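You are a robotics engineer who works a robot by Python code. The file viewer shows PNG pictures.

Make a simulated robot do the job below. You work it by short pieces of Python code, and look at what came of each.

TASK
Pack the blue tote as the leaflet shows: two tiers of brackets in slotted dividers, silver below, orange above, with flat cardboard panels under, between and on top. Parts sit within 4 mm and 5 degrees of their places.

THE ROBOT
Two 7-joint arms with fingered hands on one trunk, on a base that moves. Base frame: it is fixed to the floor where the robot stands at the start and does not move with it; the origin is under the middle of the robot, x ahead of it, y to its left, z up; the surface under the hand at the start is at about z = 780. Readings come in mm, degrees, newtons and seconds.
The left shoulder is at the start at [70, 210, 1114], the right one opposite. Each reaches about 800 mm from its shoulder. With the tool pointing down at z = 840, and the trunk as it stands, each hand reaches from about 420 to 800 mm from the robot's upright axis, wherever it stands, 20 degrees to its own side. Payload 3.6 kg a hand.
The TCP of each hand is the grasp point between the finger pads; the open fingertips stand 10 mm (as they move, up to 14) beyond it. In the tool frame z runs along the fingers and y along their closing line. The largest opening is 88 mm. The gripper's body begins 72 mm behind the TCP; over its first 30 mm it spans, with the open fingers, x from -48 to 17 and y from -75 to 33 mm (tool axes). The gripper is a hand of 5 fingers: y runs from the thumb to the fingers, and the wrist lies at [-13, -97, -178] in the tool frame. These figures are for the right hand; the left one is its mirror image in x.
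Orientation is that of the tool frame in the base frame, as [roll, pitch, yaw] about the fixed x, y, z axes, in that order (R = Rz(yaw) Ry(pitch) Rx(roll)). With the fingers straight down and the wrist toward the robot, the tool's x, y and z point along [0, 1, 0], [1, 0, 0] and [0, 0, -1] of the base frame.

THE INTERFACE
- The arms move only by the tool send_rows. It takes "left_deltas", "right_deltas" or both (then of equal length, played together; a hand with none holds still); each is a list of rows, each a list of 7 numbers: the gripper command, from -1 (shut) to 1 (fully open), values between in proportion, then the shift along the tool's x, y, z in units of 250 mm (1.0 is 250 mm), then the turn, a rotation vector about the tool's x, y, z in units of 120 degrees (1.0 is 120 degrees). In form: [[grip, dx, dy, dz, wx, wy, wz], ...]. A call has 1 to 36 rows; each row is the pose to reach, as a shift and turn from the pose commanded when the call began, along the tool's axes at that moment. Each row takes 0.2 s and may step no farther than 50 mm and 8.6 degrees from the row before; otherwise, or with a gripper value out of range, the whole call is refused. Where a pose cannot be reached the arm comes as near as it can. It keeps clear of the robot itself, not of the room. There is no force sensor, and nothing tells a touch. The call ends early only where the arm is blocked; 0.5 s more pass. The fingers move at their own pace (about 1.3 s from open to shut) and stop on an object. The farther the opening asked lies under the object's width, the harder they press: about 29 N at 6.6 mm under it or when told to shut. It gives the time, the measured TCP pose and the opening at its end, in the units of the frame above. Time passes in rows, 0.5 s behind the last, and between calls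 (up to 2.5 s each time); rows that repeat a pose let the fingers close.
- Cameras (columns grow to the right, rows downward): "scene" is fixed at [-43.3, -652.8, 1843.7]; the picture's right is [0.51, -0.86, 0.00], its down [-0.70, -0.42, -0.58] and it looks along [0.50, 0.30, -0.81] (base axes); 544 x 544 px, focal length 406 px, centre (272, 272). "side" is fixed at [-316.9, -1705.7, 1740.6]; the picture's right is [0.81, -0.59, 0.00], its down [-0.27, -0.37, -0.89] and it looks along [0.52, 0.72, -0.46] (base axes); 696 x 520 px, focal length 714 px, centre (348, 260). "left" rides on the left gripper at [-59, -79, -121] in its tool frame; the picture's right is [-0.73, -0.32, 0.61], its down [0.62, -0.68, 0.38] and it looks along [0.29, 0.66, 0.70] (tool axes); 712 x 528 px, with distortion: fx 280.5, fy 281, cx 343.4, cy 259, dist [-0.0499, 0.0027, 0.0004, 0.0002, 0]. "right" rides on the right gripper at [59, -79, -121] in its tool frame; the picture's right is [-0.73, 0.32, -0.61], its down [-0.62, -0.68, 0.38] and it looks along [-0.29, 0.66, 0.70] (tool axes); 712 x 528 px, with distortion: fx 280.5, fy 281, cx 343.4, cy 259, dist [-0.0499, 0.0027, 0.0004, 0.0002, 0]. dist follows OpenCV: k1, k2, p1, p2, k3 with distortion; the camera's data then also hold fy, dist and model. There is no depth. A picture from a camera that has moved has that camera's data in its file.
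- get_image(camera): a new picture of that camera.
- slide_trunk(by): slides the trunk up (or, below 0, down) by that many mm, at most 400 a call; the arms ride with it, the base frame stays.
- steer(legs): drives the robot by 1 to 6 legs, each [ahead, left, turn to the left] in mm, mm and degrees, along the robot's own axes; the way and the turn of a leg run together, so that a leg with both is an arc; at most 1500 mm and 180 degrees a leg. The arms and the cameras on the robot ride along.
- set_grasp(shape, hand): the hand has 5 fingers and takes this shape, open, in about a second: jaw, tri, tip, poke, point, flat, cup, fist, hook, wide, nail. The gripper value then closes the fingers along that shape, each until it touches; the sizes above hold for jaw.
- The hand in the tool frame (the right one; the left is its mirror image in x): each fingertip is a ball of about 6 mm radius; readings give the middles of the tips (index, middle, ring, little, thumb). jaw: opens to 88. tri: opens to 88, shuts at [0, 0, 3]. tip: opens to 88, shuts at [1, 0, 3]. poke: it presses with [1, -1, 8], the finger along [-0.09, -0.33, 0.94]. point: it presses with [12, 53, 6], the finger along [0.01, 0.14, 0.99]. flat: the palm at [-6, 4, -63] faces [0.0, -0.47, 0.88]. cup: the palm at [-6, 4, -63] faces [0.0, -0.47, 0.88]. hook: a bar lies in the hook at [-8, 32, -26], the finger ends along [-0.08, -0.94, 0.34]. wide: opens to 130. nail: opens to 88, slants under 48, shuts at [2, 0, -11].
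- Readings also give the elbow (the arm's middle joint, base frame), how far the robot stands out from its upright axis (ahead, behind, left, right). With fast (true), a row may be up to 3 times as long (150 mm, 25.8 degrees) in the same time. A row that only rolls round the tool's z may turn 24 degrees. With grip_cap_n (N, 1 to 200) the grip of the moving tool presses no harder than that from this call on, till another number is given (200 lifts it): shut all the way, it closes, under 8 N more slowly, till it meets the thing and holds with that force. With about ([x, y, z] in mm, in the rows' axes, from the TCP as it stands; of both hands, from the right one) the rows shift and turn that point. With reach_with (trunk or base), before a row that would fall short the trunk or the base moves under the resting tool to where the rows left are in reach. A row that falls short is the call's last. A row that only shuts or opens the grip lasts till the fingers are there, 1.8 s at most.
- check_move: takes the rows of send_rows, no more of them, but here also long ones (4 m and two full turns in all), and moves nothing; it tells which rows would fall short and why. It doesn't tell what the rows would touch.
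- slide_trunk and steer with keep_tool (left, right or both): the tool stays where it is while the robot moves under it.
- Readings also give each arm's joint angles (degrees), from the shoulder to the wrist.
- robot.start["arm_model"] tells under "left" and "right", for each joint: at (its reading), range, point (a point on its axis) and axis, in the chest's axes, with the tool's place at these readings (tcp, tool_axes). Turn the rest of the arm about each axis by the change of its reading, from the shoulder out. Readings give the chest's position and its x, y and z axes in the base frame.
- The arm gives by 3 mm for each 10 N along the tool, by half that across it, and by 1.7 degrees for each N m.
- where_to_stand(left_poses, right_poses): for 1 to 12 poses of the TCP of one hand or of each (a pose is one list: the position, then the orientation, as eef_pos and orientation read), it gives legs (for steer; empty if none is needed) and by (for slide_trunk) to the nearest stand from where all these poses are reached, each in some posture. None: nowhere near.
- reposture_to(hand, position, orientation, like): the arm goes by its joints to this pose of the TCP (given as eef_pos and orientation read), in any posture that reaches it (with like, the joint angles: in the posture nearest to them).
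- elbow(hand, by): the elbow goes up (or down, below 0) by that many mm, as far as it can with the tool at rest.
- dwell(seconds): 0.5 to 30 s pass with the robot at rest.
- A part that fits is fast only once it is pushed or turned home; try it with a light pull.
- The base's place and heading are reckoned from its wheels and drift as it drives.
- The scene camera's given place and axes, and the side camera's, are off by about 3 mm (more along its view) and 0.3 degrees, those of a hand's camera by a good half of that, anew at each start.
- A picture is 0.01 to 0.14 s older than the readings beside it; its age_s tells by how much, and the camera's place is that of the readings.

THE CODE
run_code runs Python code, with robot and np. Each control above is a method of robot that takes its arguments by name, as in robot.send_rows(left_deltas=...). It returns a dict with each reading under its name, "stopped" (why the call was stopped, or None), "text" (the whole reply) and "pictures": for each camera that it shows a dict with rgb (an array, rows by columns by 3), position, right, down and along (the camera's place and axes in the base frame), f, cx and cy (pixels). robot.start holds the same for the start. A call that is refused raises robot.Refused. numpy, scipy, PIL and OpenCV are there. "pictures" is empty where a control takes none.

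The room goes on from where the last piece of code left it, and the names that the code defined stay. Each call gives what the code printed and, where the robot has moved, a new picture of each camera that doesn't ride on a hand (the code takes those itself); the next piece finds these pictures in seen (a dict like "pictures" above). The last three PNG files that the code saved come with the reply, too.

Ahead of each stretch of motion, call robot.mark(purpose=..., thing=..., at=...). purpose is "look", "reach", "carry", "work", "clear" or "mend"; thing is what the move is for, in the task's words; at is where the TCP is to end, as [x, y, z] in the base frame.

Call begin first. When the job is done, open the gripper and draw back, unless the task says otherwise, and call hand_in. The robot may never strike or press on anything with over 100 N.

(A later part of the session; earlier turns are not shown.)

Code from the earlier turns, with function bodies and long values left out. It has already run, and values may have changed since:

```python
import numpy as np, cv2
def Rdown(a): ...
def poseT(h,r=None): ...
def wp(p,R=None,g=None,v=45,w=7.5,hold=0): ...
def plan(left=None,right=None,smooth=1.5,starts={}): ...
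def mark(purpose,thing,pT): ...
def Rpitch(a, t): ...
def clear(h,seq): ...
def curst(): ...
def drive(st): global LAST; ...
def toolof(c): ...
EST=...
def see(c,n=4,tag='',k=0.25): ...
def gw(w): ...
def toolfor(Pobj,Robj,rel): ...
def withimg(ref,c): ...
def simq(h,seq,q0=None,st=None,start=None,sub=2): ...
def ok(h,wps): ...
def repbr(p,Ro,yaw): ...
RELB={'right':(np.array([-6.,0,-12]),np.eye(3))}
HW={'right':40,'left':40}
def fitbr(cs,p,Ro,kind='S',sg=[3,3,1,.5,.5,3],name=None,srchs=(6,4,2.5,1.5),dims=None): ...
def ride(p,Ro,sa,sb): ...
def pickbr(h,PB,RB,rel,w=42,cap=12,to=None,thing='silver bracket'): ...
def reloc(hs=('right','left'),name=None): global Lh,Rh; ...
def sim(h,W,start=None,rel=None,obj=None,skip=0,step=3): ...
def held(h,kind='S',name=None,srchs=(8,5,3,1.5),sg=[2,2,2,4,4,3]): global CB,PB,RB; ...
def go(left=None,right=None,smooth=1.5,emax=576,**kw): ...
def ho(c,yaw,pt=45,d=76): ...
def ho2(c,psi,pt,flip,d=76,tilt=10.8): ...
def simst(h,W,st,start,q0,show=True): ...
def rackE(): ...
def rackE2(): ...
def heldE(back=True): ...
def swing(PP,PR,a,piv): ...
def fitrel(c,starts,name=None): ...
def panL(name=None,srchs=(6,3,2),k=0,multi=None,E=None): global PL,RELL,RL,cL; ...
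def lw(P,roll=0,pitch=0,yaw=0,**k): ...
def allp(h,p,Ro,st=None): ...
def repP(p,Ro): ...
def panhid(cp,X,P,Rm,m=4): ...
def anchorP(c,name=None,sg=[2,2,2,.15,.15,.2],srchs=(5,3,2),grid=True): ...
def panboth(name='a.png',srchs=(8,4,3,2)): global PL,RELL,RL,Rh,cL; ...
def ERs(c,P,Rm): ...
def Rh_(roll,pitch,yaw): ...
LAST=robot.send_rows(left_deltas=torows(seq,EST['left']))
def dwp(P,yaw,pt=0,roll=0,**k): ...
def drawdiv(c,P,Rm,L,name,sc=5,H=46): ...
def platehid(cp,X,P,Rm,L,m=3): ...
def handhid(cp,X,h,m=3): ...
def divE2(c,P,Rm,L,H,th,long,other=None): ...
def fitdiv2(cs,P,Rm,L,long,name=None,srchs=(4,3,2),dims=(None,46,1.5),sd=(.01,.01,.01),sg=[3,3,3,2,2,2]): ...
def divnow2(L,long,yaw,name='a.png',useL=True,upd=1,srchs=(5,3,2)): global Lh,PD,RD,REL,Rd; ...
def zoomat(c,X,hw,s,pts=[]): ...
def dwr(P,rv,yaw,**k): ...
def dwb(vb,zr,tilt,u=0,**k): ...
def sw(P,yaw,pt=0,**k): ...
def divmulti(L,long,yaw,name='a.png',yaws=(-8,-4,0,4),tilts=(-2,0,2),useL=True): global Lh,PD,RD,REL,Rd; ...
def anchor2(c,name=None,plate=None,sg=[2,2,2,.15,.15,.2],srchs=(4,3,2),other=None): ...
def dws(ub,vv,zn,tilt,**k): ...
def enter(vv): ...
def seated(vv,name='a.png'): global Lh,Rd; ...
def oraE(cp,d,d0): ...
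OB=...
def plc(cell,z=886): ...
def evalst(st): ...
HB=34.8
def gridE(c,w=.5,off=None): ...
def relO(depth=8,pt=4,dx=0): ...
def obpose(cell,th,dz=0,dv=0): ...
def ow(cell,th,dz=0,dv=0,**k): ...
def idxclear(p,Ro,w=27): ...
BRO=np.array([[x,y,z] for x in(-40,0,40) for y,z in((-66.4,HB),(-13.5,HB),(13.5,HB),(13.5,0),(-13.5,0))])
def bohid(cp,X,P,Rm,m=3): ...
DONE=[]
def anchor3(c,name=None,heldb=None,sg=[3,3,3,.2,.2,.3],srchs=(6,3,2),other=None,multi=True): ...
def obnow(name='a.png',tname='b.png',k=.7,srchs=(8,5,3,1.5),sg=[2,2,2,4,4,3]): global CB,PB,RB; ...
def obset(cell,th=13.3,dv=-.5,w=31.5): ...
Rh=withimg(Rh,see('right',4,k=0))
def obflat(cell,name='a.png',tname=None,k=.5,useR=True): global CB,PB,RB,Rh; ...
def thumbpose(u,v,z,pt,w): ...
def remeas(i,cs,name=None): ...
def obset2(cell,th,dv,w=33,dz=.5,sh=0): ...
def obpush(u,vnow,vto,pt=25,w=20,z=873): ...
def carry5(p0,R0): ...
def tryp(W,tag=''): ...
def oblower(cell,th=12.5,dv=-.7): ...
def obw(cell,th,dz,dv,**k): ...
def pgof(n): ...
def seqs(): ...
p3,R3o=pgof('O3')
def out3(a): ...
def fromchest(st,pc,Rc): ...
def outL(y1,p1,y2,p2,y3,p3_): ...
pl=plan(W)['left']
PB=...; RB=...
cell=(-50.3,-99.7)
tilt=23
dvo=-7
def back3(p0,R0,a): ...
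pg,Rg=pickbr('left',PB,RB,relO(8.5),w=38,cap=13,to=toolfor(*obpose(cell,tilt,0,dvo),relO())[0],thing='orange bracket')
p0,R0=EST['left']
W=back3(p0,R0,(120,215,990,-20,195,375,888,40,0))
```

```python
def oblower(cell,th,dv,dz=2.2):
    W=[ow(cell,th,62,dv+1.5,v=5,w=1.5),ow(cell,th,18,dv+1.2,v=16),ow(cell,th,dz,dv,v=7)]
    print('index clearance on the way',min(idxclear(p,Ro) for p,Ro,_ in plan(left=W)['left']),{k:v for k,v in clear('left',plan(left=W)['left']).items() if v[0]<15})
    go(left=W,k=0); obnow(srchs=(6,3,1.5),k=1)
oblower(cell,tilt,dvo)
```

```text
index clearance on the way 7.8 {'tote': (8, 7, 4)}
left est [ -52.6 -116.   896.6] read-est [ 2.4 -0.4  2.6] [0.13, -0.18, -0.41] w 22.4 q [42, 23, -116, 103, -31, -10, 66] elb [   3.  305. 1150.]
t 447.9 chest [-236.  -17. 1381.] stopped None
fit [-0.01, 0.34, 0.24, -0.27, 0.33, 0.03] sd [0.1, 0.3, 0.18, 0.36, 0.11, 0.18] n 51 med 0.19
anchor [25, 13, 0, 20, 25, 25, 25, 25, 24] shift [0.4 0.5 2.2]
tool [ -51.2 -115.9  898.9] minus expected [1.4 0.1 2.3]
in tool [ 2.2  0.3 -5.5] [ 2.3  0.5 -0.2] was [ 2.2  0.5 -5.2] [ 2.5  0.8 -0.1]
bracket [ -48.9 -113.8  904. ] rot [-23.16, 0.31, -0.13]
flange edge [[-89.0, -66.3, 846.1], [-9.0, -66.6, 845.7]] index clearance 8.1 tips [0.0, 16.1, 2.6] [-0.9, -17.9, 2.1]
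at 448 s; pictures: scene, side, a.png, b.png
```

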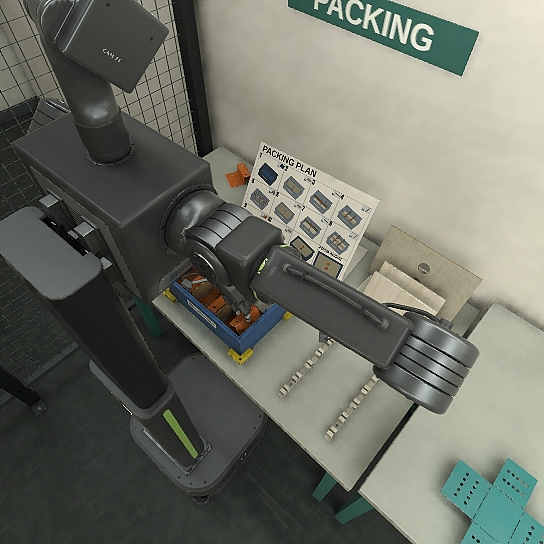

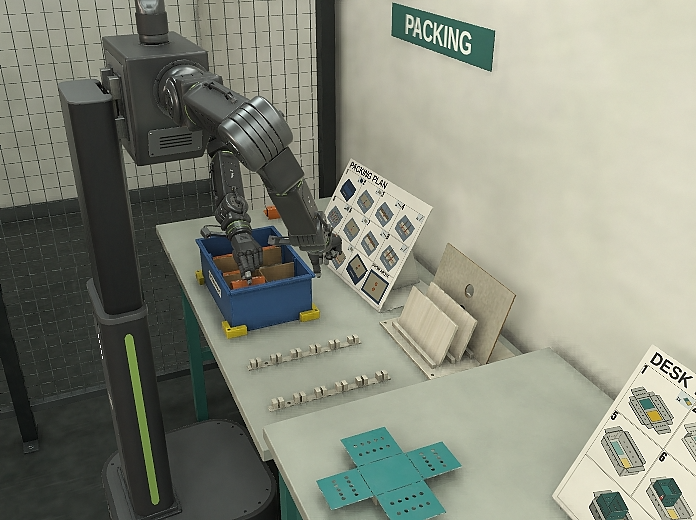

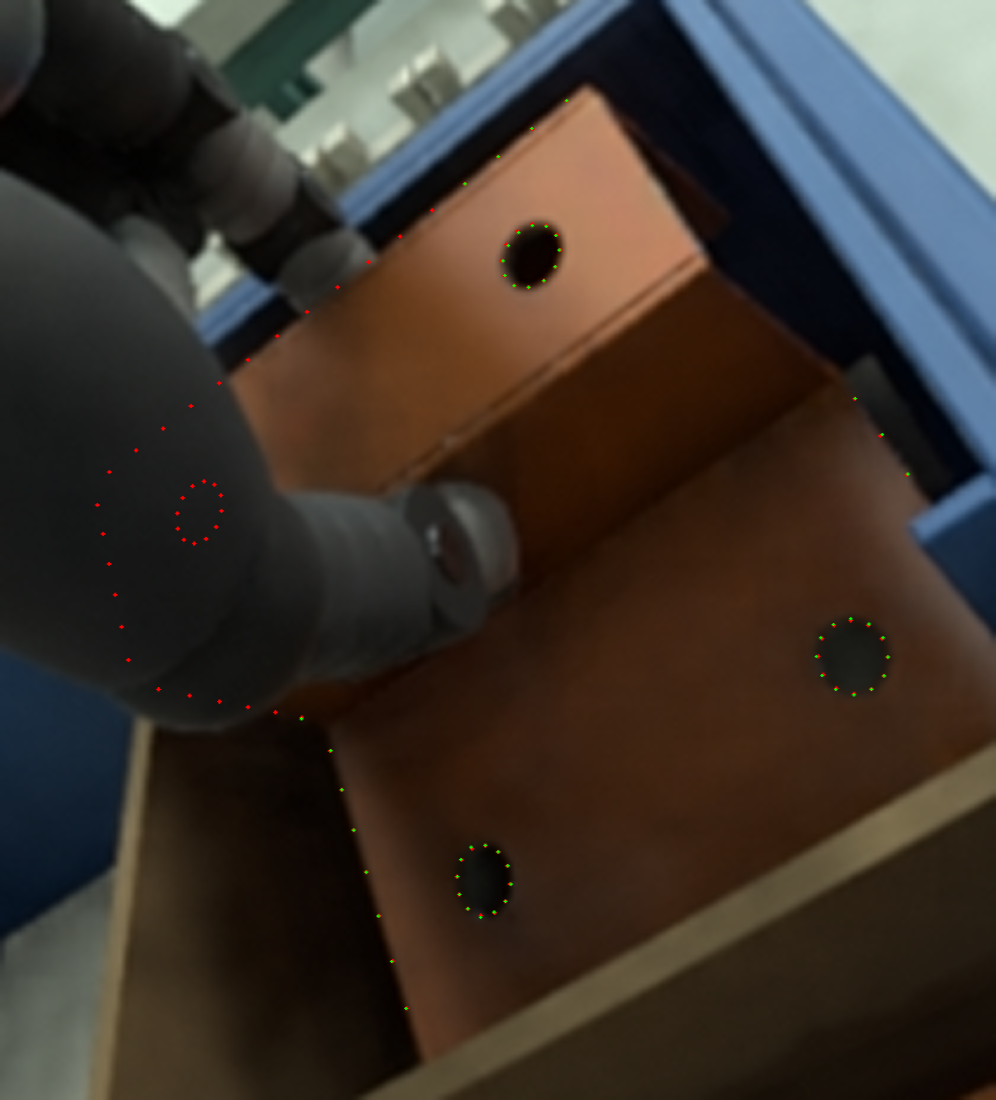

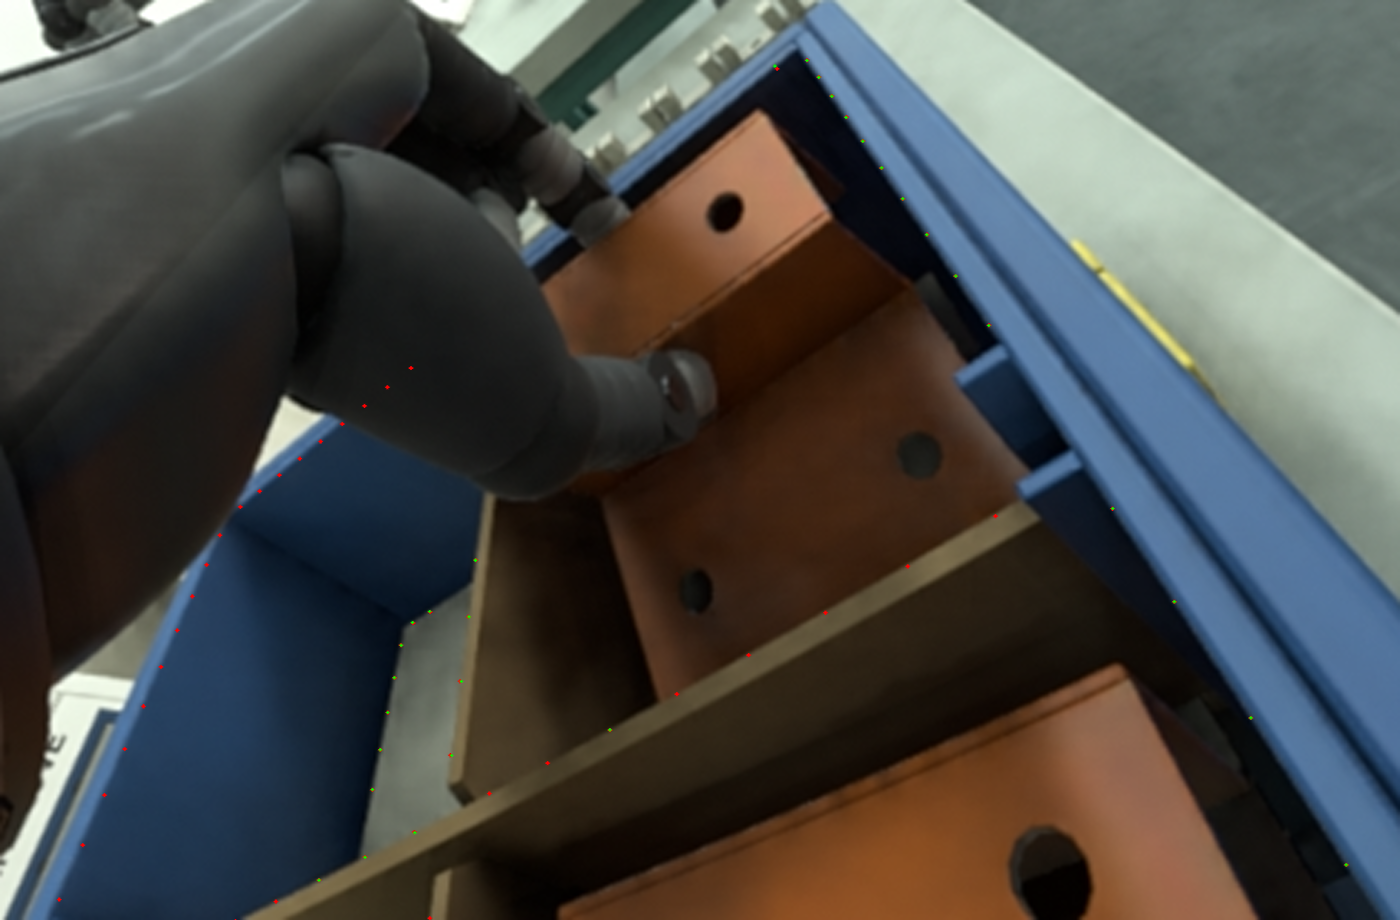

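```python
Rh=withimg(Rh,see('right',5,k=0))
Rh2=anchor3(Rh,'b.png',(PB,RB),other='left',multi=False)
P_,R_=fitbr([Rh2],PB,RB,'O',sg=[2,2,2,.3,.3,.3],name='c.png',srchs=(4,2.5,1.5)); print(np.round(P_,1),np.round(PB,1))
```

```text
anchor [75] shift [1.1 0.1 0.3]
fit [0.49, -0.97, -0.81, 0.05, -0.02, 0.02] sd [0.1, 0.69, 0.56, 0.2, 0.17, 0.18] n 30 med 0.27
[ -48.4 -114.8  903.2] [ -48.9 -113.8  904. ]
at 448 s; pictures: b.png, c.png
```

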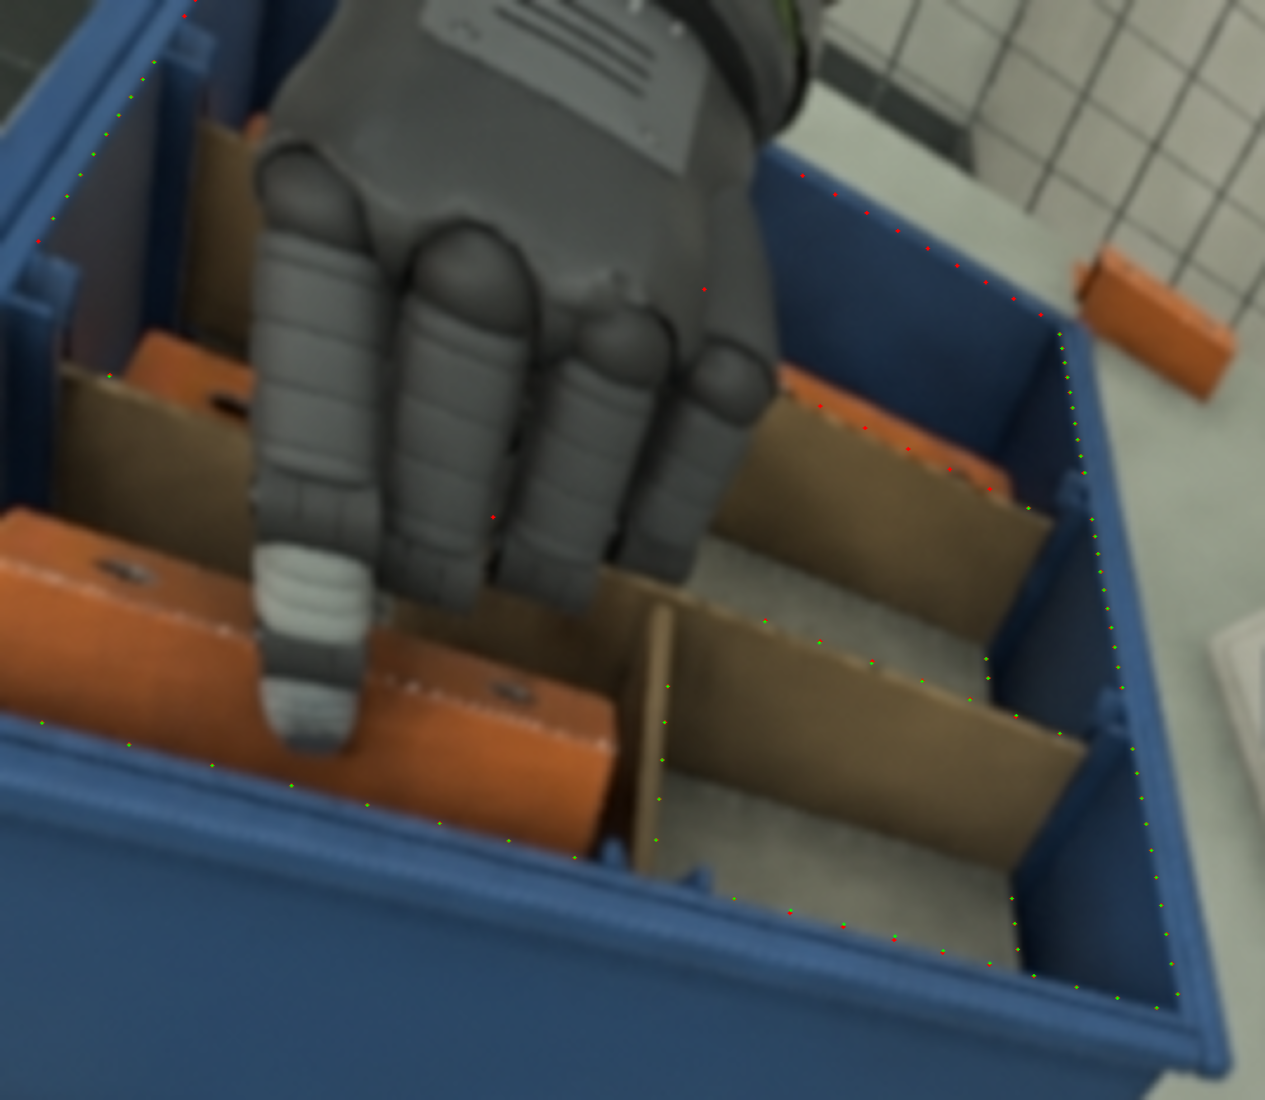

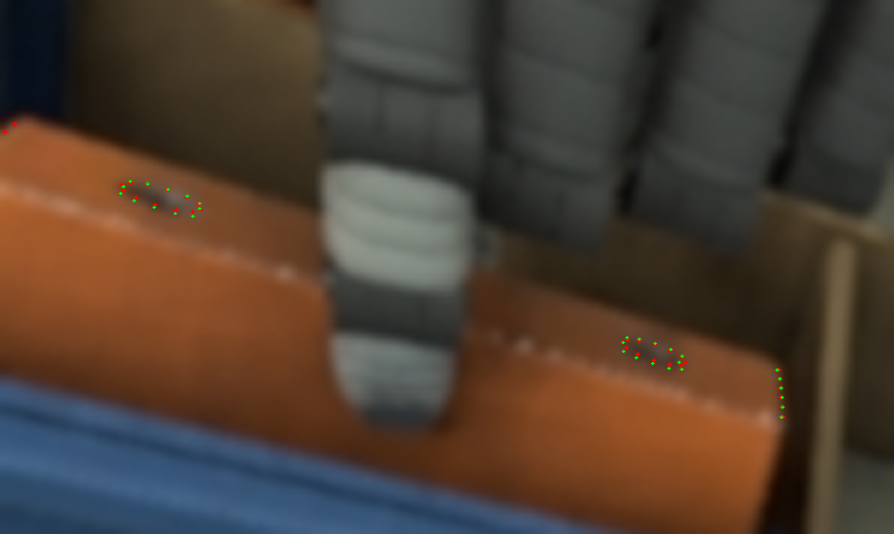

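```python
def obset3(cell,th,dv,dz=.7,du=0,w=33,lim=1.6):
    w1=ow((cell[0]+du,cell[1]),th,dz,dv,v=3,w=1); go(left=[w1],k=0,quiet=True); obnow(name=None,tname=None,srchs=(5,3,1.5),k=1)
    E=PB+RB@[0,-66.4,HB]; yaw=np.degrees(np.arctan2(RB[1,0],RB[0,0])); d=E-[cell[0],cell[1]+40+dv,842.2]; print('edge off',np.round(d,1),'yaw',round(yaw,1))
    yaw=(yaw+90)%180-90
    if abs(d[0])<lim+.4 and abs(d[1])<lim and d[2]<1.8 and abs(yaw)<2: obrel(cell,w); return True
def obrel(cell,w=33,sh=(0,0,0)):
    p0,R0=EST['left']; p1=p0+sh; print('index clearance open',idxclear(p1,R0,w)); mark('clear','orange bracket',p0+[0,0,70])
    go(left=([wp(p1,R0,v=1,hold=1)] if np.any(sh) else [])+[wp(p1,R0,g=gw(w),v=2,hold=1)],k=0,quiet=True,smooth=.01)
    obflat(cell,tname='b.png',useR=False)
obset3(cell,tilt,-6.5,du=-.2)
```

```text
fit [0.03, -0.2, 0.12, 0.67, -0.03, -0.19] sd [0.11, 0.3, 0.18, 0.38, 0.12, 0.19] n 49 med 0.19
anchor [28, 28, 8, 29, 28, 28, 8, 4, 4] shift [-0.9 -0.4  0.3]
tool [ -52.9 -116.5  894.4] minus expected [-0.1 -0.7 -0.4]
in tool [ 2.3  0.5 -5.5] [ 2.9  0.4 -0.1] was [ 2.2  0.3 -5.5] [ 2.3  0.5 -0.2]
bracket [ -50.6 -114.6  899.7] rot [-22.17, -0.03, 0.08]
flange edge [[-90.6, -66.3, 842.4], [-10.6, -66.2, 842.4]] index clearance 6.9 tips [0.0, 16.1, 2.6] [-0.9, -17.9, 2.1]
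edge off [-0.3 -0.1  0.2] yaw 0.1
index clearance open 4.4
anchor [41, 41, 41, 17, 41, 41, 41, 41, 41] shift [-0.1 -0.7 -0.8]
fit [0.19, -0.94, -0.34, 0.22] sd [0.27, 0.84, 0.3, 0.54] n 28 med 0.12
CENTRE [-49.9 -98.6 841.5] yaw -0.34
at 451 s; pictures: scene, side, b.png, a.png
```

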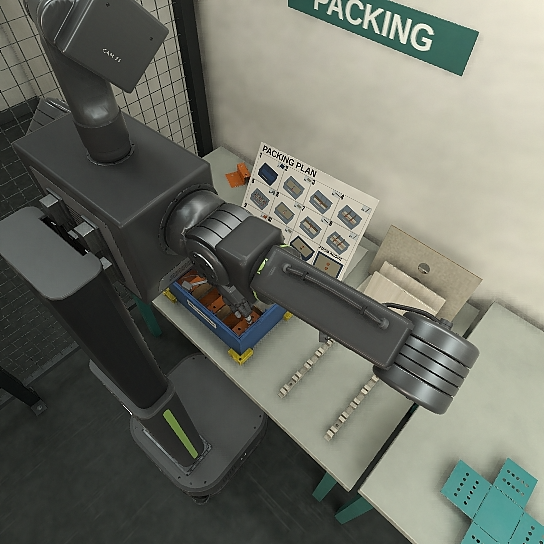

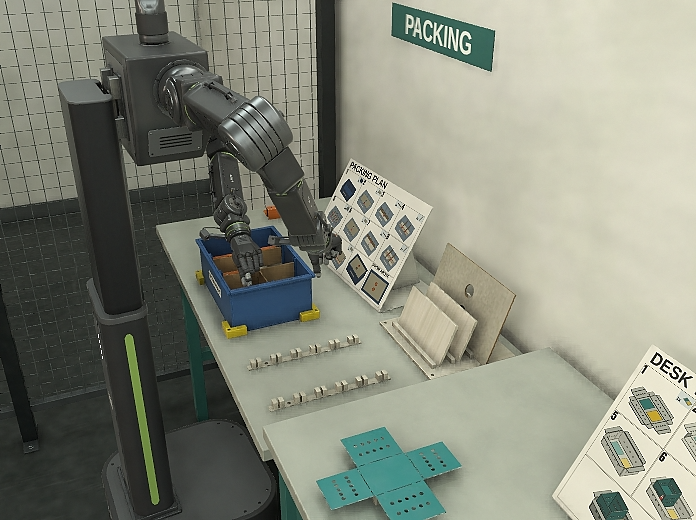

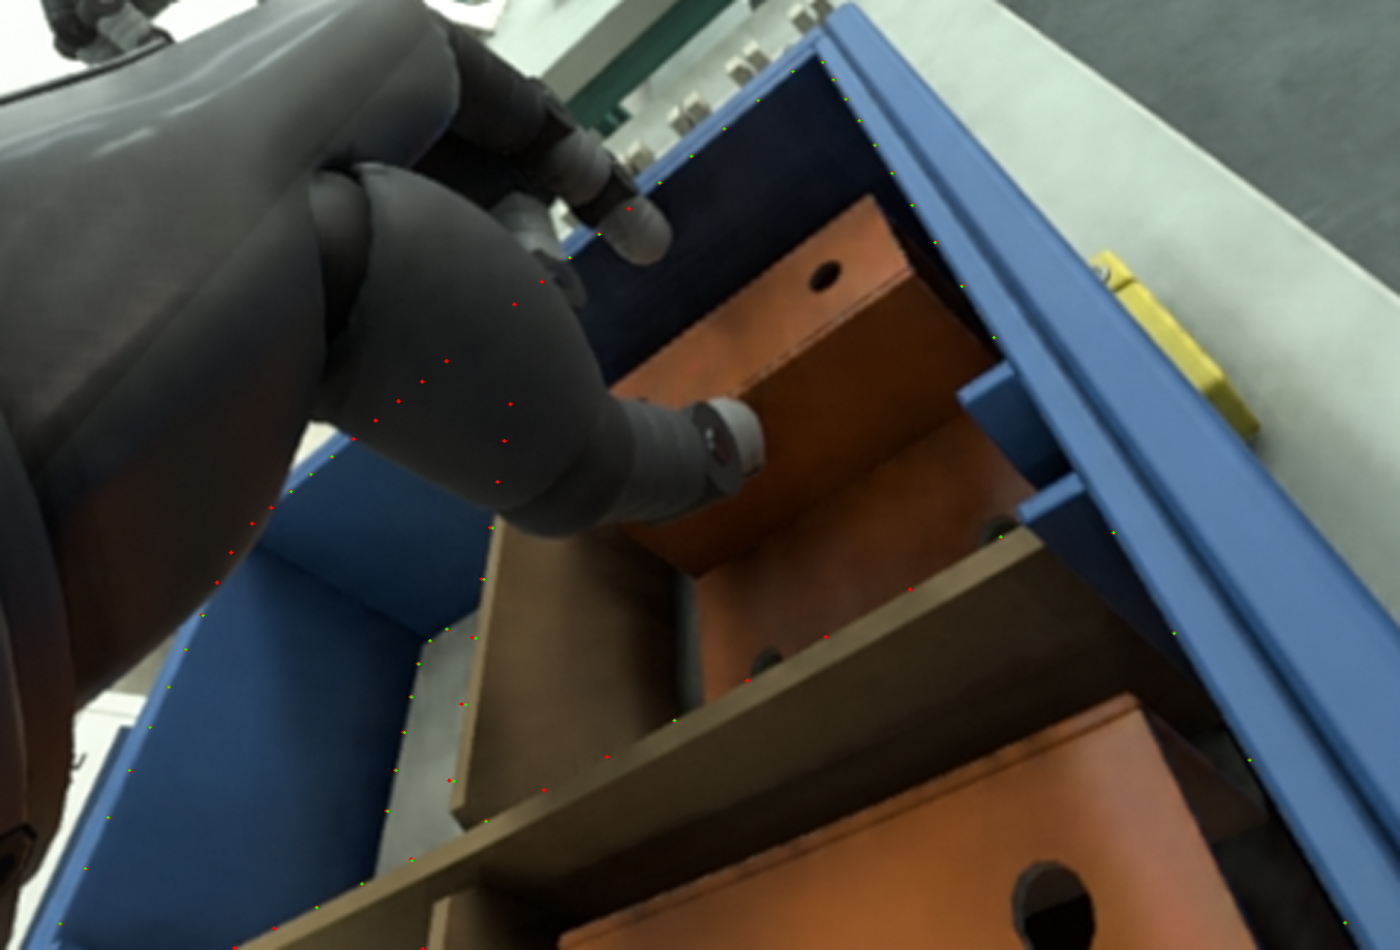

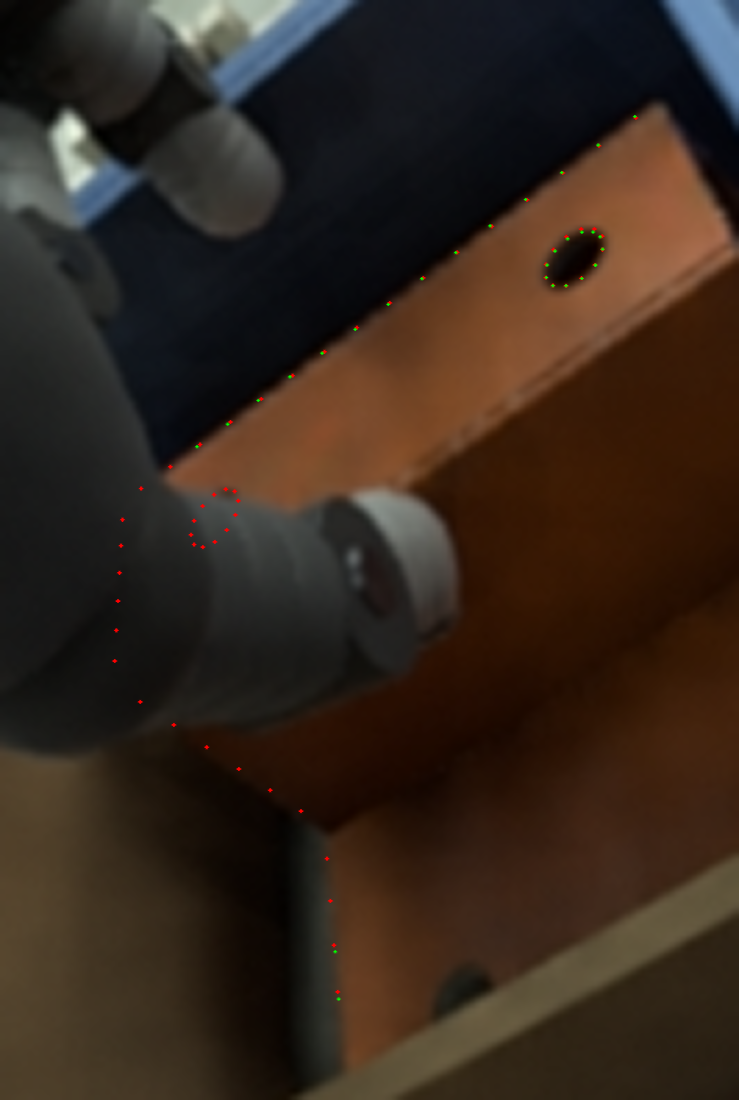

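```python
DONE.append((PB.copy(),RB.copy()))
pS,RS=EST['left']; st0=curst(); HW['left']=40
W0=[wp(pS+[0,3,24],RS,v=15),wp([-10,-40,985],Rpitch(-85,12),v=40),wp([60,130,985],Rpitch(-65,6),g=gw(40),v=45)]
e0,q0,_,_=simst('left',W0,st0,EST['left'],LAST['left_joint angles'])
p4,R4=pgof('O4'); p6,R6=pgof('O6'); c4=(50.3,.2); c6=(50.3,-99.7)
def seqs(y=-95):
    S={}
    S['to4']=[wp([205,330,915],Rpitch(y,4)),wp(p4+[0,0,50],R4),wp(p4,R4)]
    S['c4']=[wp(p4+[0,0,25],R4),wp([205,330,900],Rpitch(y,4)),wp([130,190,985],Rpitch(-90,8)),obw(c4,15,92,40),obw(c4,20,68,-6),obw(c4,20,0,-7)]
    S['to6']=[wp([50,-10,960],Rpitch(-88,15)),wp([170,200,975],Rpitch(-60,5)),wp([330,350,915],Rpitch(-35,4)),wp(p6+[0,0,50],R6),wp(p6,R6)]
    S['c6']=[wp(p6+[0,0,40],R6),wp([310,345,915],Rpitch(-40,4)),wp([150,180,990],Rpitch(-70,8)),obw(c6,17,92,60),obw(c6,22,68,-6),obw(c6,22,0,-7)]
    return S
for st in [(-240,160,-30,1380),(-240,140,-30,1370),(-240,160,-40,1380),(-240,140,-40,1380)]:
    print(st); e=ride(*e0,st0,st); q=q0; print('   rides to',np.round(e[0]))
    for k,W in seqs().items():
        print('  ',k,end=' '); e,q,m,pl=simst('left',W,st,e,q)
```

```text
left 10 rows; margin 4 j 3 row 9 err 0.1 dq 10 elb v 455 303 end [86, 58, -142, 130, -6, -18, 66]
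(-240, 160, -30, 1380)
   rides to [ 89. 123. 984.]
   to4 left 12 rows; margin 0 j 3 row 2 err 0.3 dq 14 elb v 539 449 end [35, 59, -129, 37, 30, 64, 22]
   c4 left 17 rows; margin 0 j 3 row 7 err 0.3 dq 15 elb v 533 388 end [32, 39, -93, 101, -38, -16, 79]
   to6 left 18 rows; margin 14 j 4 row 6 err 0.3 dq 15 elb v 547 372 end [25, 48, -59, 38, -38, 12, 109]
   c6 left 20 rows; margin 12 j 4 row 10 err 0.2 dq 15 elb v 550 301 end [37, 23, -94, 87, -32, -16, 78]
(-240, 140, -30, 1370)
   rides to [ 89. 103. 974.]
   to4 left 13 rows; margin 0 j 3 row 2 err 0.3 dq 54 elb v 533 428 end [34, 60, -128, 34, 29, 67, 22]
   c4 left 17 rows; margin 0 j 3 row 7 err 0.3 dq 80 elb v 533 416 end [1, 36, -54, 106, -141, 17, 161]
   to6 left 18 rows; margin 0 j 7 row 2 err 0.2 dq 14 elb v 535 410 end [13, 38, -5, 40, -98, 29, 125]
   c6 left 20 rows; margin 1 j 7 row 10 err 0.2 dq 14 elb v 555 325 end [4, 16, -48, 93, -137, 24, 148]
(-240, 160, -40, 1380)
   rides to [ 78.  67. 984.]
   to4 left 13 rows; margin 0 j 3 row 2 err 0.3 dq 19 elb v 515 372 end [25, 59, -143, 34, 58, 72, 13]
   c4 left 17 rows; margin 0 j 3 row 3 err 0.3 dq 35 elb v 521 297 end [53, 41, -125, 106, -57, -40, 117]
   to6 left 18 rows; margin 0 j 3 row 12 err 0.3 dq 73 elb v 520 297 end [-1, 47, -12, 45, -73, 18, 123]
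   c6 left 20 rows; margin 9 j 4 row 10 err 0.2 dq 25 elb v 511 324 end [11, 28, -61, 94, 2, -15, 24]
(-240, 140, -40, 1380)
   rides to [ 78.  47. 984.]
   to4 left 14 rows; margin 0 j 3 row 2 err 1.9 dq 22 elb v 502 351 end [14, 55, -141, 20, 63, 79, 18]
   c4 left 17 rows; margin 0 j 3 row 3 err 0.2 dq 40 elb v 510 280 end [55, 42, -131, 108, -59, -43, 120]
   to6 left 18 rows; margin 0 j 3 row 10 err 2.0 dq 116 elb v 515 282 end [-1, 46, -6, 41, -70, 22, 116]
   c6 left 20 rows; margin 0 j 1 row 4 err 0.3 dq 118 elb v 544 327 end [-1, 23, -44, 97, 33, -18, -20]
at 451 s; pictures: none, as the robot has not moved
```

```python
W0=[wp(pS+[0,3,24],RS,v=15),wp([-10,-45,980],Rpitch(-86,14),v=40),wp([75,110,975],Rpitch(-65,6),g=gw(40),v=45)]
sim('left',W0); print(min(idxclear(p,Ro,(g+1)*44) for p,Ro,g in plan(left=W0)['left']))
mark('reach','orange bracket',p4)
go(left=W0)
drive((-240,160,-30,1380))
reloc(('left',),'b.png')
```

```text
10 rows; min margin 8 j 3 err 0.1 elbow v 438 303 end q [83, 52, -138, 126, -5, -20, 69]
  hand {'tote': (3, 0, 4)}
   every row is in reach
5.4
left est [ 75. 110. 975.] read-est [ 5.   2.6 -0.4] [-0.45, 0.01, -0.51] w 38.3 q [83, 53, -138, 126, -5, -18, 68] elb [   8.  440. 1335.]
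t 453.1 chest [-236.  -14. 1379.] stopped None
[250.2, -15.6, -42.1] [-240.8  161.4  -29.7 1379.2] None
anchor scores [80, 97, 80, 96, 97, 97, 97, 80, 97] shift [-0.1  4.2 -0.6]
left tote at [ 2.  -0.7 -0. ] [ 0.1 -0.2 -0.3]
left est [ 91.6 103.1 972.2] read-est [-0.7 -0.8  2. ] [0.1, -0.11, -0.09] w 38.3 q [83, 53, -138, 126, -5, -18, 68] elb [ 205.  418. 1331.]
right est [  70.7 -302.5 1000.6] read-est [-208.8   56.5    1.2] [-0.13, 0.02, -32.15] w 28.2 q [2, 97, -61, 123, 43, 11, 10] elb [-424. -333. 1393.]
t 455.6 chest [-244.  161. 1379.] stopped None
at 456 s; pictures: scene, side, b.png
```

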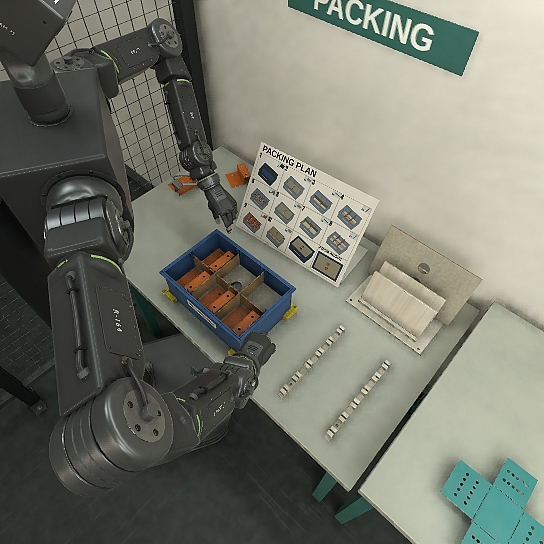

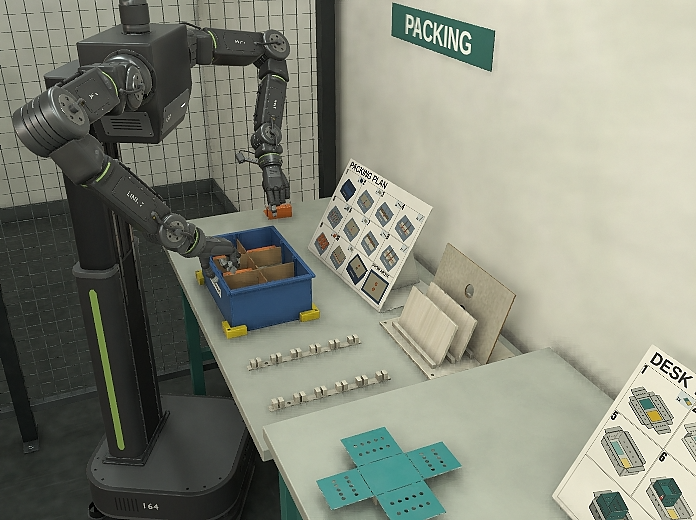

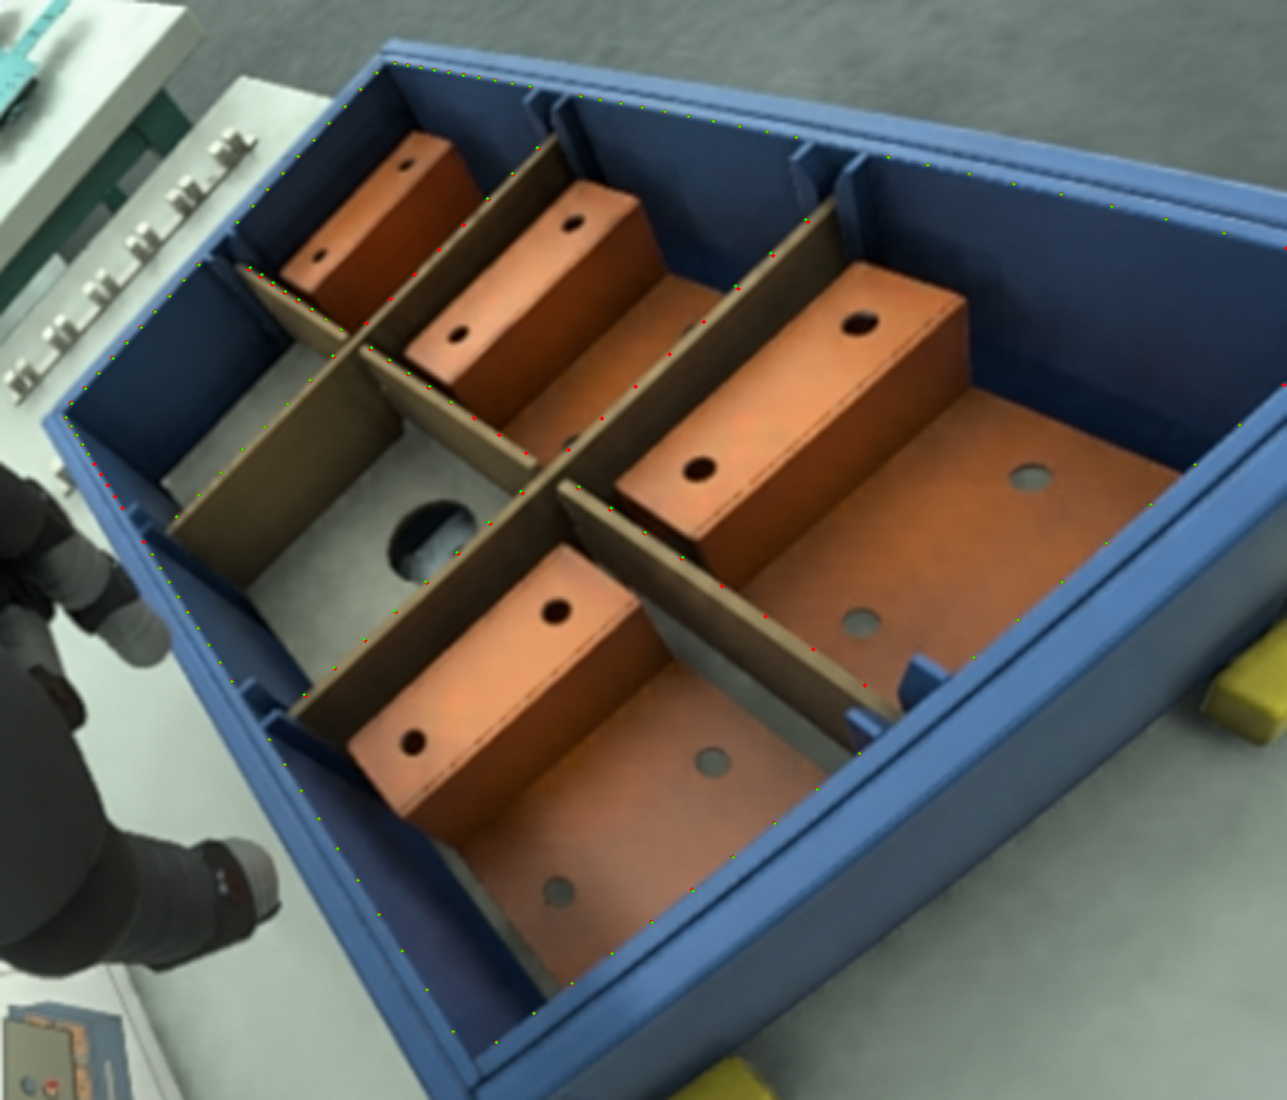

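```python
EST['right']=poseT('right')
c=anchor3(see('left',6,k=0)); EST['left']=toolof(c)
for i in range(4): DONE[i]=remeas(i,[c])
W=[wp([205,330,915],Rpitch(-95,4),g=gw(40)),wp(p4+[0,0,50],R4,v=30)]
sim('left',W); sim('left',W+[wp(p4,R4,v=20)])
s=simq('left',plan(W)['left']); print([ (np.round(a[0]).astype(int).tolist(),int(a[1][1])) for a in s])
```

```text
anchor [132, 132, 132, 132, 132, 132, 132, 132, 132] shift [ 0.2 -0.  -0. ]
fit [0.37, 0.06, -0.18, 0.28] sd [0.15, 0.15, 0.09, 0.26] n 84 med 0.2
placed 0 [-49.5  98.6 842.5] -0.9
fit [-0.6, 0.23, -0.94, -0.07] sd [0.05, 0.12, 0.09, 0.21] n 104 med 0.12
placed 1 [ 49.  100.6 841.7] 0.96
fit [0.33, -0.26, 0.11, 0.59] sd [0.38, 0.68, 0.23, 0.6] n 56 med 0.14
placed 2 [-48.8  -0.2 842.5] -0.98
fit [-0.07, 0.45, 0.73, 0.85] sd [0.41, 1.04, 0.43, 0.63] n 51 med 0.15
placed 3 [-50.4 -98.2 842.4] 0.39
13 rows; min margin 3 j 3 err 0.1 elbow v 541 431 end q [49, 71, -130, 56, 16, 56, 26]
  hand {'fence': (14, 12, 14), 'tote': (43, 2, 3)}
   every row is in reach
16 rows; min margin 3 j 3 err 0.1 elbow v 541 430 end q [35, 58, -127, 36, 26, 64, 23]
  hand {'table': (19, 15, 0), 'fence': (14, 13, 14), 'tote': (43, 2, 3)}
   every row is in reach
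[([83, 55, -139, 124, -6, -15, 67], 431), ([84, 61, -141, 122, -9, -10, 65], 460), ([84, 67, -143, 119, -11, -2, 63], 488), ([84, 72, -143, 114, -13, 5, 62], 510), ([82, 77, -141, 108, -13, 12, 59], 526), ([78, 79, -138, 102, -11, 20, 55], 536), ([74, 80, -135, 95, -8, 26, 49], 540), ([70, 80, -133, 89, -3, 31, 43], 541), ([66, 79, -132, 83, 1, 36, 38], 540), ([61, 78, -131, 76, 6, 41, 33], 536), ([56, 75, -131, 68, 10, 47, 29], 530), ([52, 73, -130, 60, 15, 53, 26], 524), ([49, 71, -130, 56, 16, 56, 26], 520)]
at 456 s; pictures: scene, side
```

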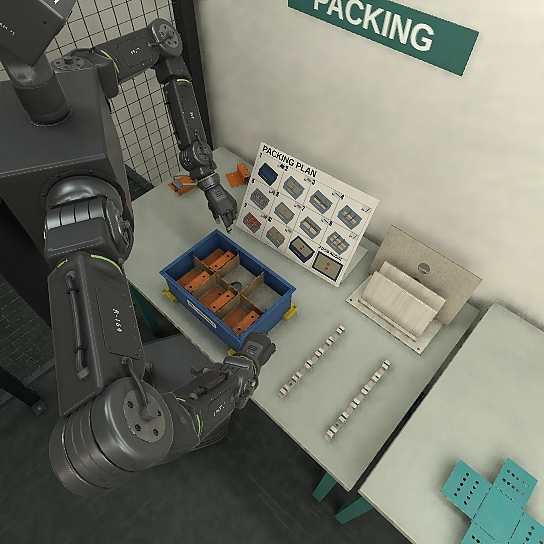

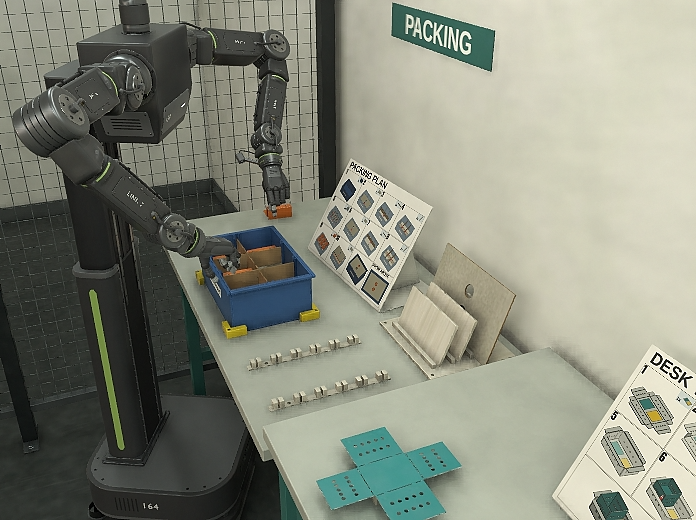

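```python
rel4=relO(8.5,0)
print([idxclear(*toolfor(*obpose((50.3,.2),t,0,-7),rel4)) for t in (19,20,21,22,23)])
p4,R4=toolfor(OB['O4'][0],Rdown(OB['O4'][1]),rel4)
W=[wp([205,330,915],Rpitch(-95,2),g=gw(40),v=40),wp(p4+[0,0,50],R4,v=25)]
sim('left',W+[wp(p4,R4,v=20)])
go(left=W)
PB,RB=fitbr([see('left',4,k=.5)],OB['O4'][0].copy(),Rdown(OB['O4'][1]),'O',sg=[4,4,2,.4,.4,3],name='a.png',srchs=(9,6,4,2.5,1.5)); repbr(PB,RB,-90)
```

```text
[3.2, 4.7, 6.1, 7.6, 9.2]
17 rows; min margin 0 j 3 err 0.1 elbow v 539 429 end q [41, 61, -130, 44, 24, 56, 24]
  hand {'table': (18, 16, 4), 'fence': (26, 14, 14), 'tote': (43, 2, 3)}
   every row is in reach
left est [229.  480.5 859.9] read-est [0.  1.1 2.6] [-0.12, -0.19, 0.13] w 38.3 q [46, 76, -119, 62, 5, 48, 32] elb [ 115.  534. 1300.]
t 459.1 chest [-245.  161. 1379.] stopped None
fit [4.75, -1.52, -0.32, -0.04, 0.09, 0.06] sd [0.08, 0.13, 0.24, 0.22, 0.15, 0.09] n 78 med 0.05
bracket [233.7 479.  815. ] rot [-0.04, 0.09, -5.64]
at 459 s; pictures: scene, side, a.png
```

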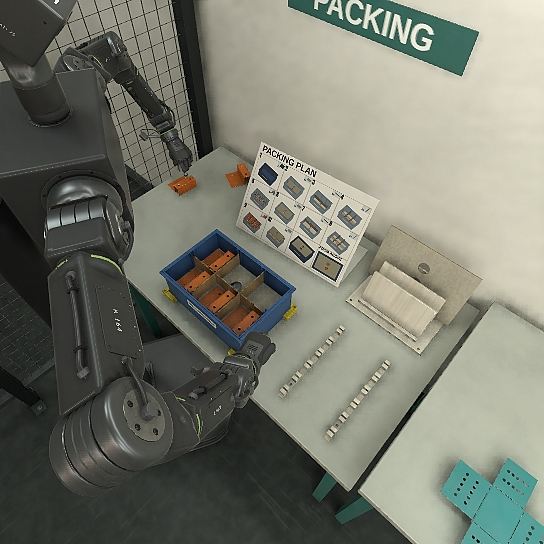

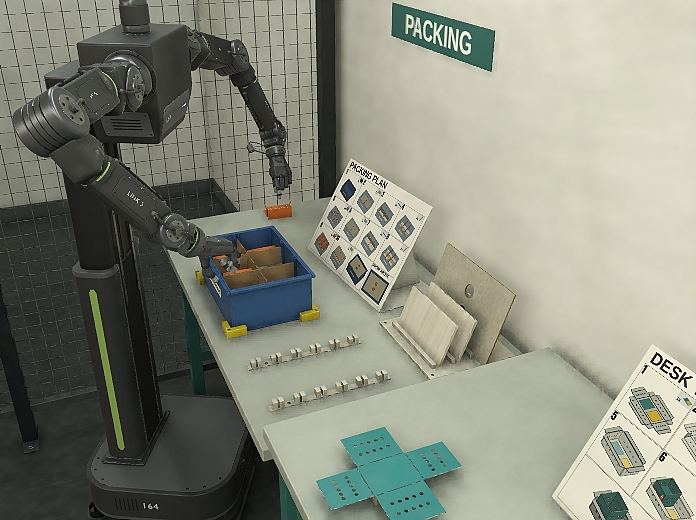

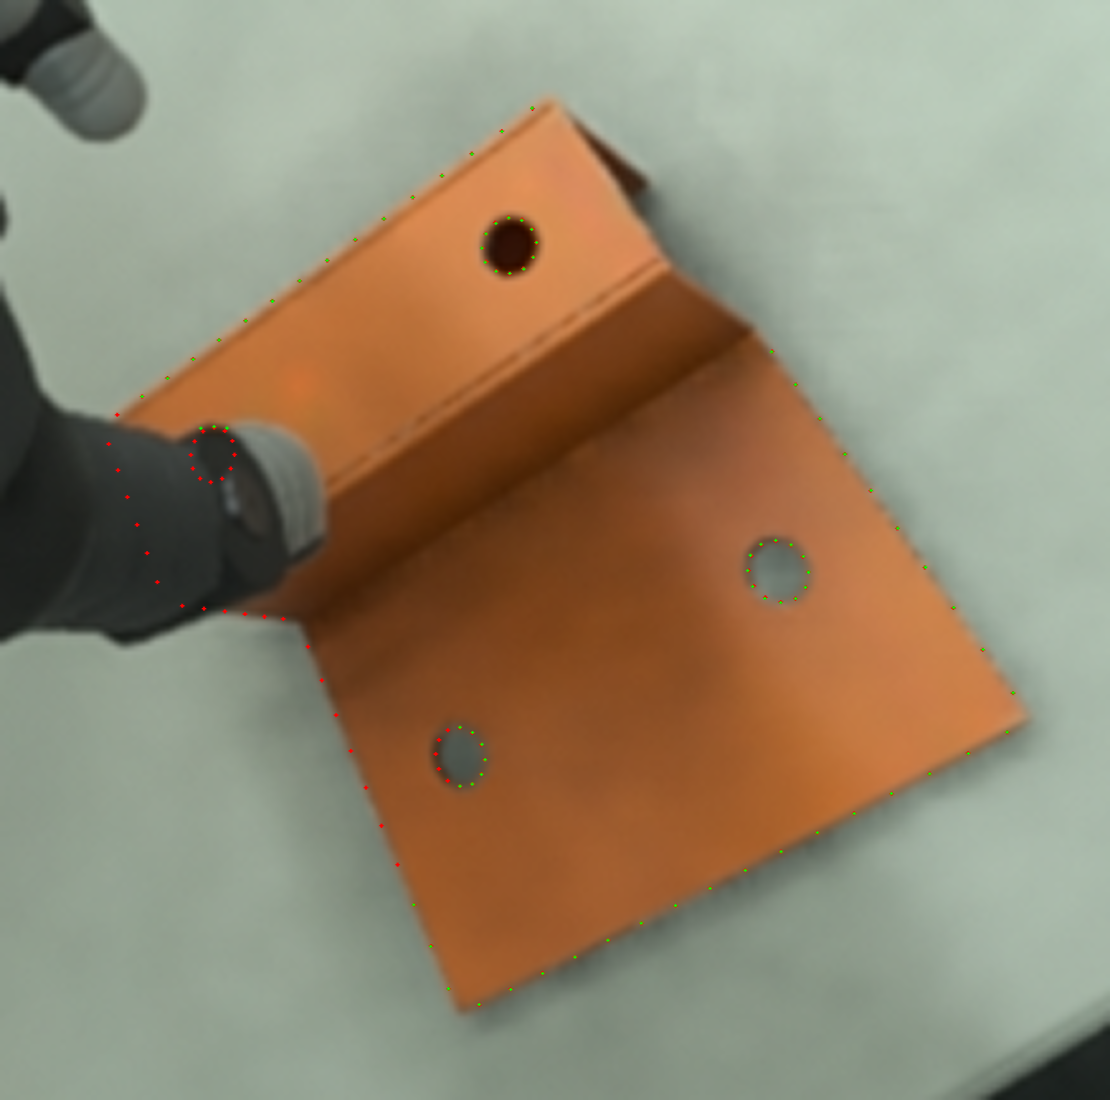

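```python
cell=(50.3,.2); tilt=21.5; dvo=-7.2; HW['left']=27
RELB['left']=rel4; pg,Rg=toolfor(PB,RB,rel4)
def carry4(p0,R0): return [wp(p0+[0,-3,22],R0,v=12),wp([220,340,895],Rpitch(-95,2),v=38),wp([140,200,985],Rpitch(-92,8),v=42),ow(cell,16,95,40,v=42),ow(cell,tilt,70,dvo+1.5,v=25)]
W=[wp(pg,Rg,v=25)]+carry4(pg,Rg); sim('left',W,rel=rel4,obj=BRO,skip=5); tryp(W+[ow(cell,tilt,0,dvo,v=25)]); r=ok('left',W+[ow(cell,tilt,0,dvo,v=25)]); print(r)
s=simq('left',plan(W)['left']); emx=max(a[1][1] for a in s)
assert r[0].startswith('every') and emx<560
pg,Rg=pickbr('left',PB,RB,rel4,w=38,cap=13,to=toolfor(*obpose(cell,tilt,0,dvo),rel4)[0],thing='orange bracket')
held('left','O',name='c.png')
W=carry4(*EST['left']); sim('left',W,rel=RELB['left'],obj=BRO,skip=3)
assert abs(RELB['left'][0][2]+5)<2.8 and 18<LAST['left_width']<28
go(left=W,k=0,emax=560); obnow(k=1)
```

```text
21 rows; min margin 0 j 3 err 0.3 elbow v 539 353 end q [61, 38, -120, 117, -29, -31, 91]
  hand {'table': (25, 2, 4), 'fence': (26, 0, 14)}
  load {'table': (37, 0), 'tote': (12, 15)}
   every row is in reach
 24 margin 0 j 3 err 0.3 elb 539 maxstep 23 end [48, 36, -113, 102, -43, -24, 96]
('every row is in reach', 24)
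left est [233.7 479.  809.6] read-est [-1.5 -0.1 -0.2] [0.27, 0.19, -0.03] w 22.6 q [35, 62, -116, 43, 13, 55, 29] elb [ 120.  495. 1237.]
t 462.5 chest [-245.  160. 1379.] stopped None
[[-0.3, 14.8, 3.3], [7.2, -4.4, -44.7], [20.8, -6.3, -49.8], [30.2, -6.0, -56.0], [-0.4, -18.5, 2.0]]
fit [0.67, 1.31, 1.58, -0.71, -0.36, 0.17] sd [0.07, 0.19, 0.24, 0.32, 0.11, 0.07] n 77 med 0.12
in tool [ 0.5 -1.4 -7. ] [-0.7  0.4 -0.2] was [ 0.   0.  -5.4] [0. 0. 0.]
19 rows; min margin 0 j 3 err 0.3 elbow v 540 345 end q [63, 37, -122, 116, -29, -32, 92]
  hand {'table': (22, 0, 4), 'fence': (28, 0, 14)}
  load {'table': (40, 0), 'tote': (12, 15)}
   every row is in reach
left est [ 49.7 -18.3 962. ] read-est [-1.4 -4.3 -3.2] [0.33, -0.24, -0.36] w 21.7 q [-6, 24, -37, 116, -141, 42, 151] elb [ -41.  410. 1092.]
t 467.5 chest [-245.  161. 1378.] stopped None
fit [-0.48, -0.16, -0.09, 0.18, -0.67, 0.66] sd [0.08, 0.29, 0.2, 0.37, 0.11, 0.1] n 78 med 0.16
anchor [53, 53, 53, 53, 53, 53, 53, 53, 53] shift [ 0.4 -1.7 -2.9]
tool [ 49.6 -20.7 957.7] minus expected [-0.1 -2.5 -4.2]
in tool [ 0.1 -1.2 -6.8] [-0.5  1.3 -0.5] was [ 0.5 -1.4 -7. ] [-0.7  0.4 -0.2]
bracket [ 49.7 -17.2 963.7] rot [-21.09, -0.93, 0.2]
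flange edge [[10.2, 32.0, 906.7], [90.2, 32.5, 907.9]] index clearance 66.1 tips [-0.3, 14.8, 3.3] [-0.4, -18.5, 2.0]
at 468 s; pictures: scene, side, c.png, a.png, b.png
```

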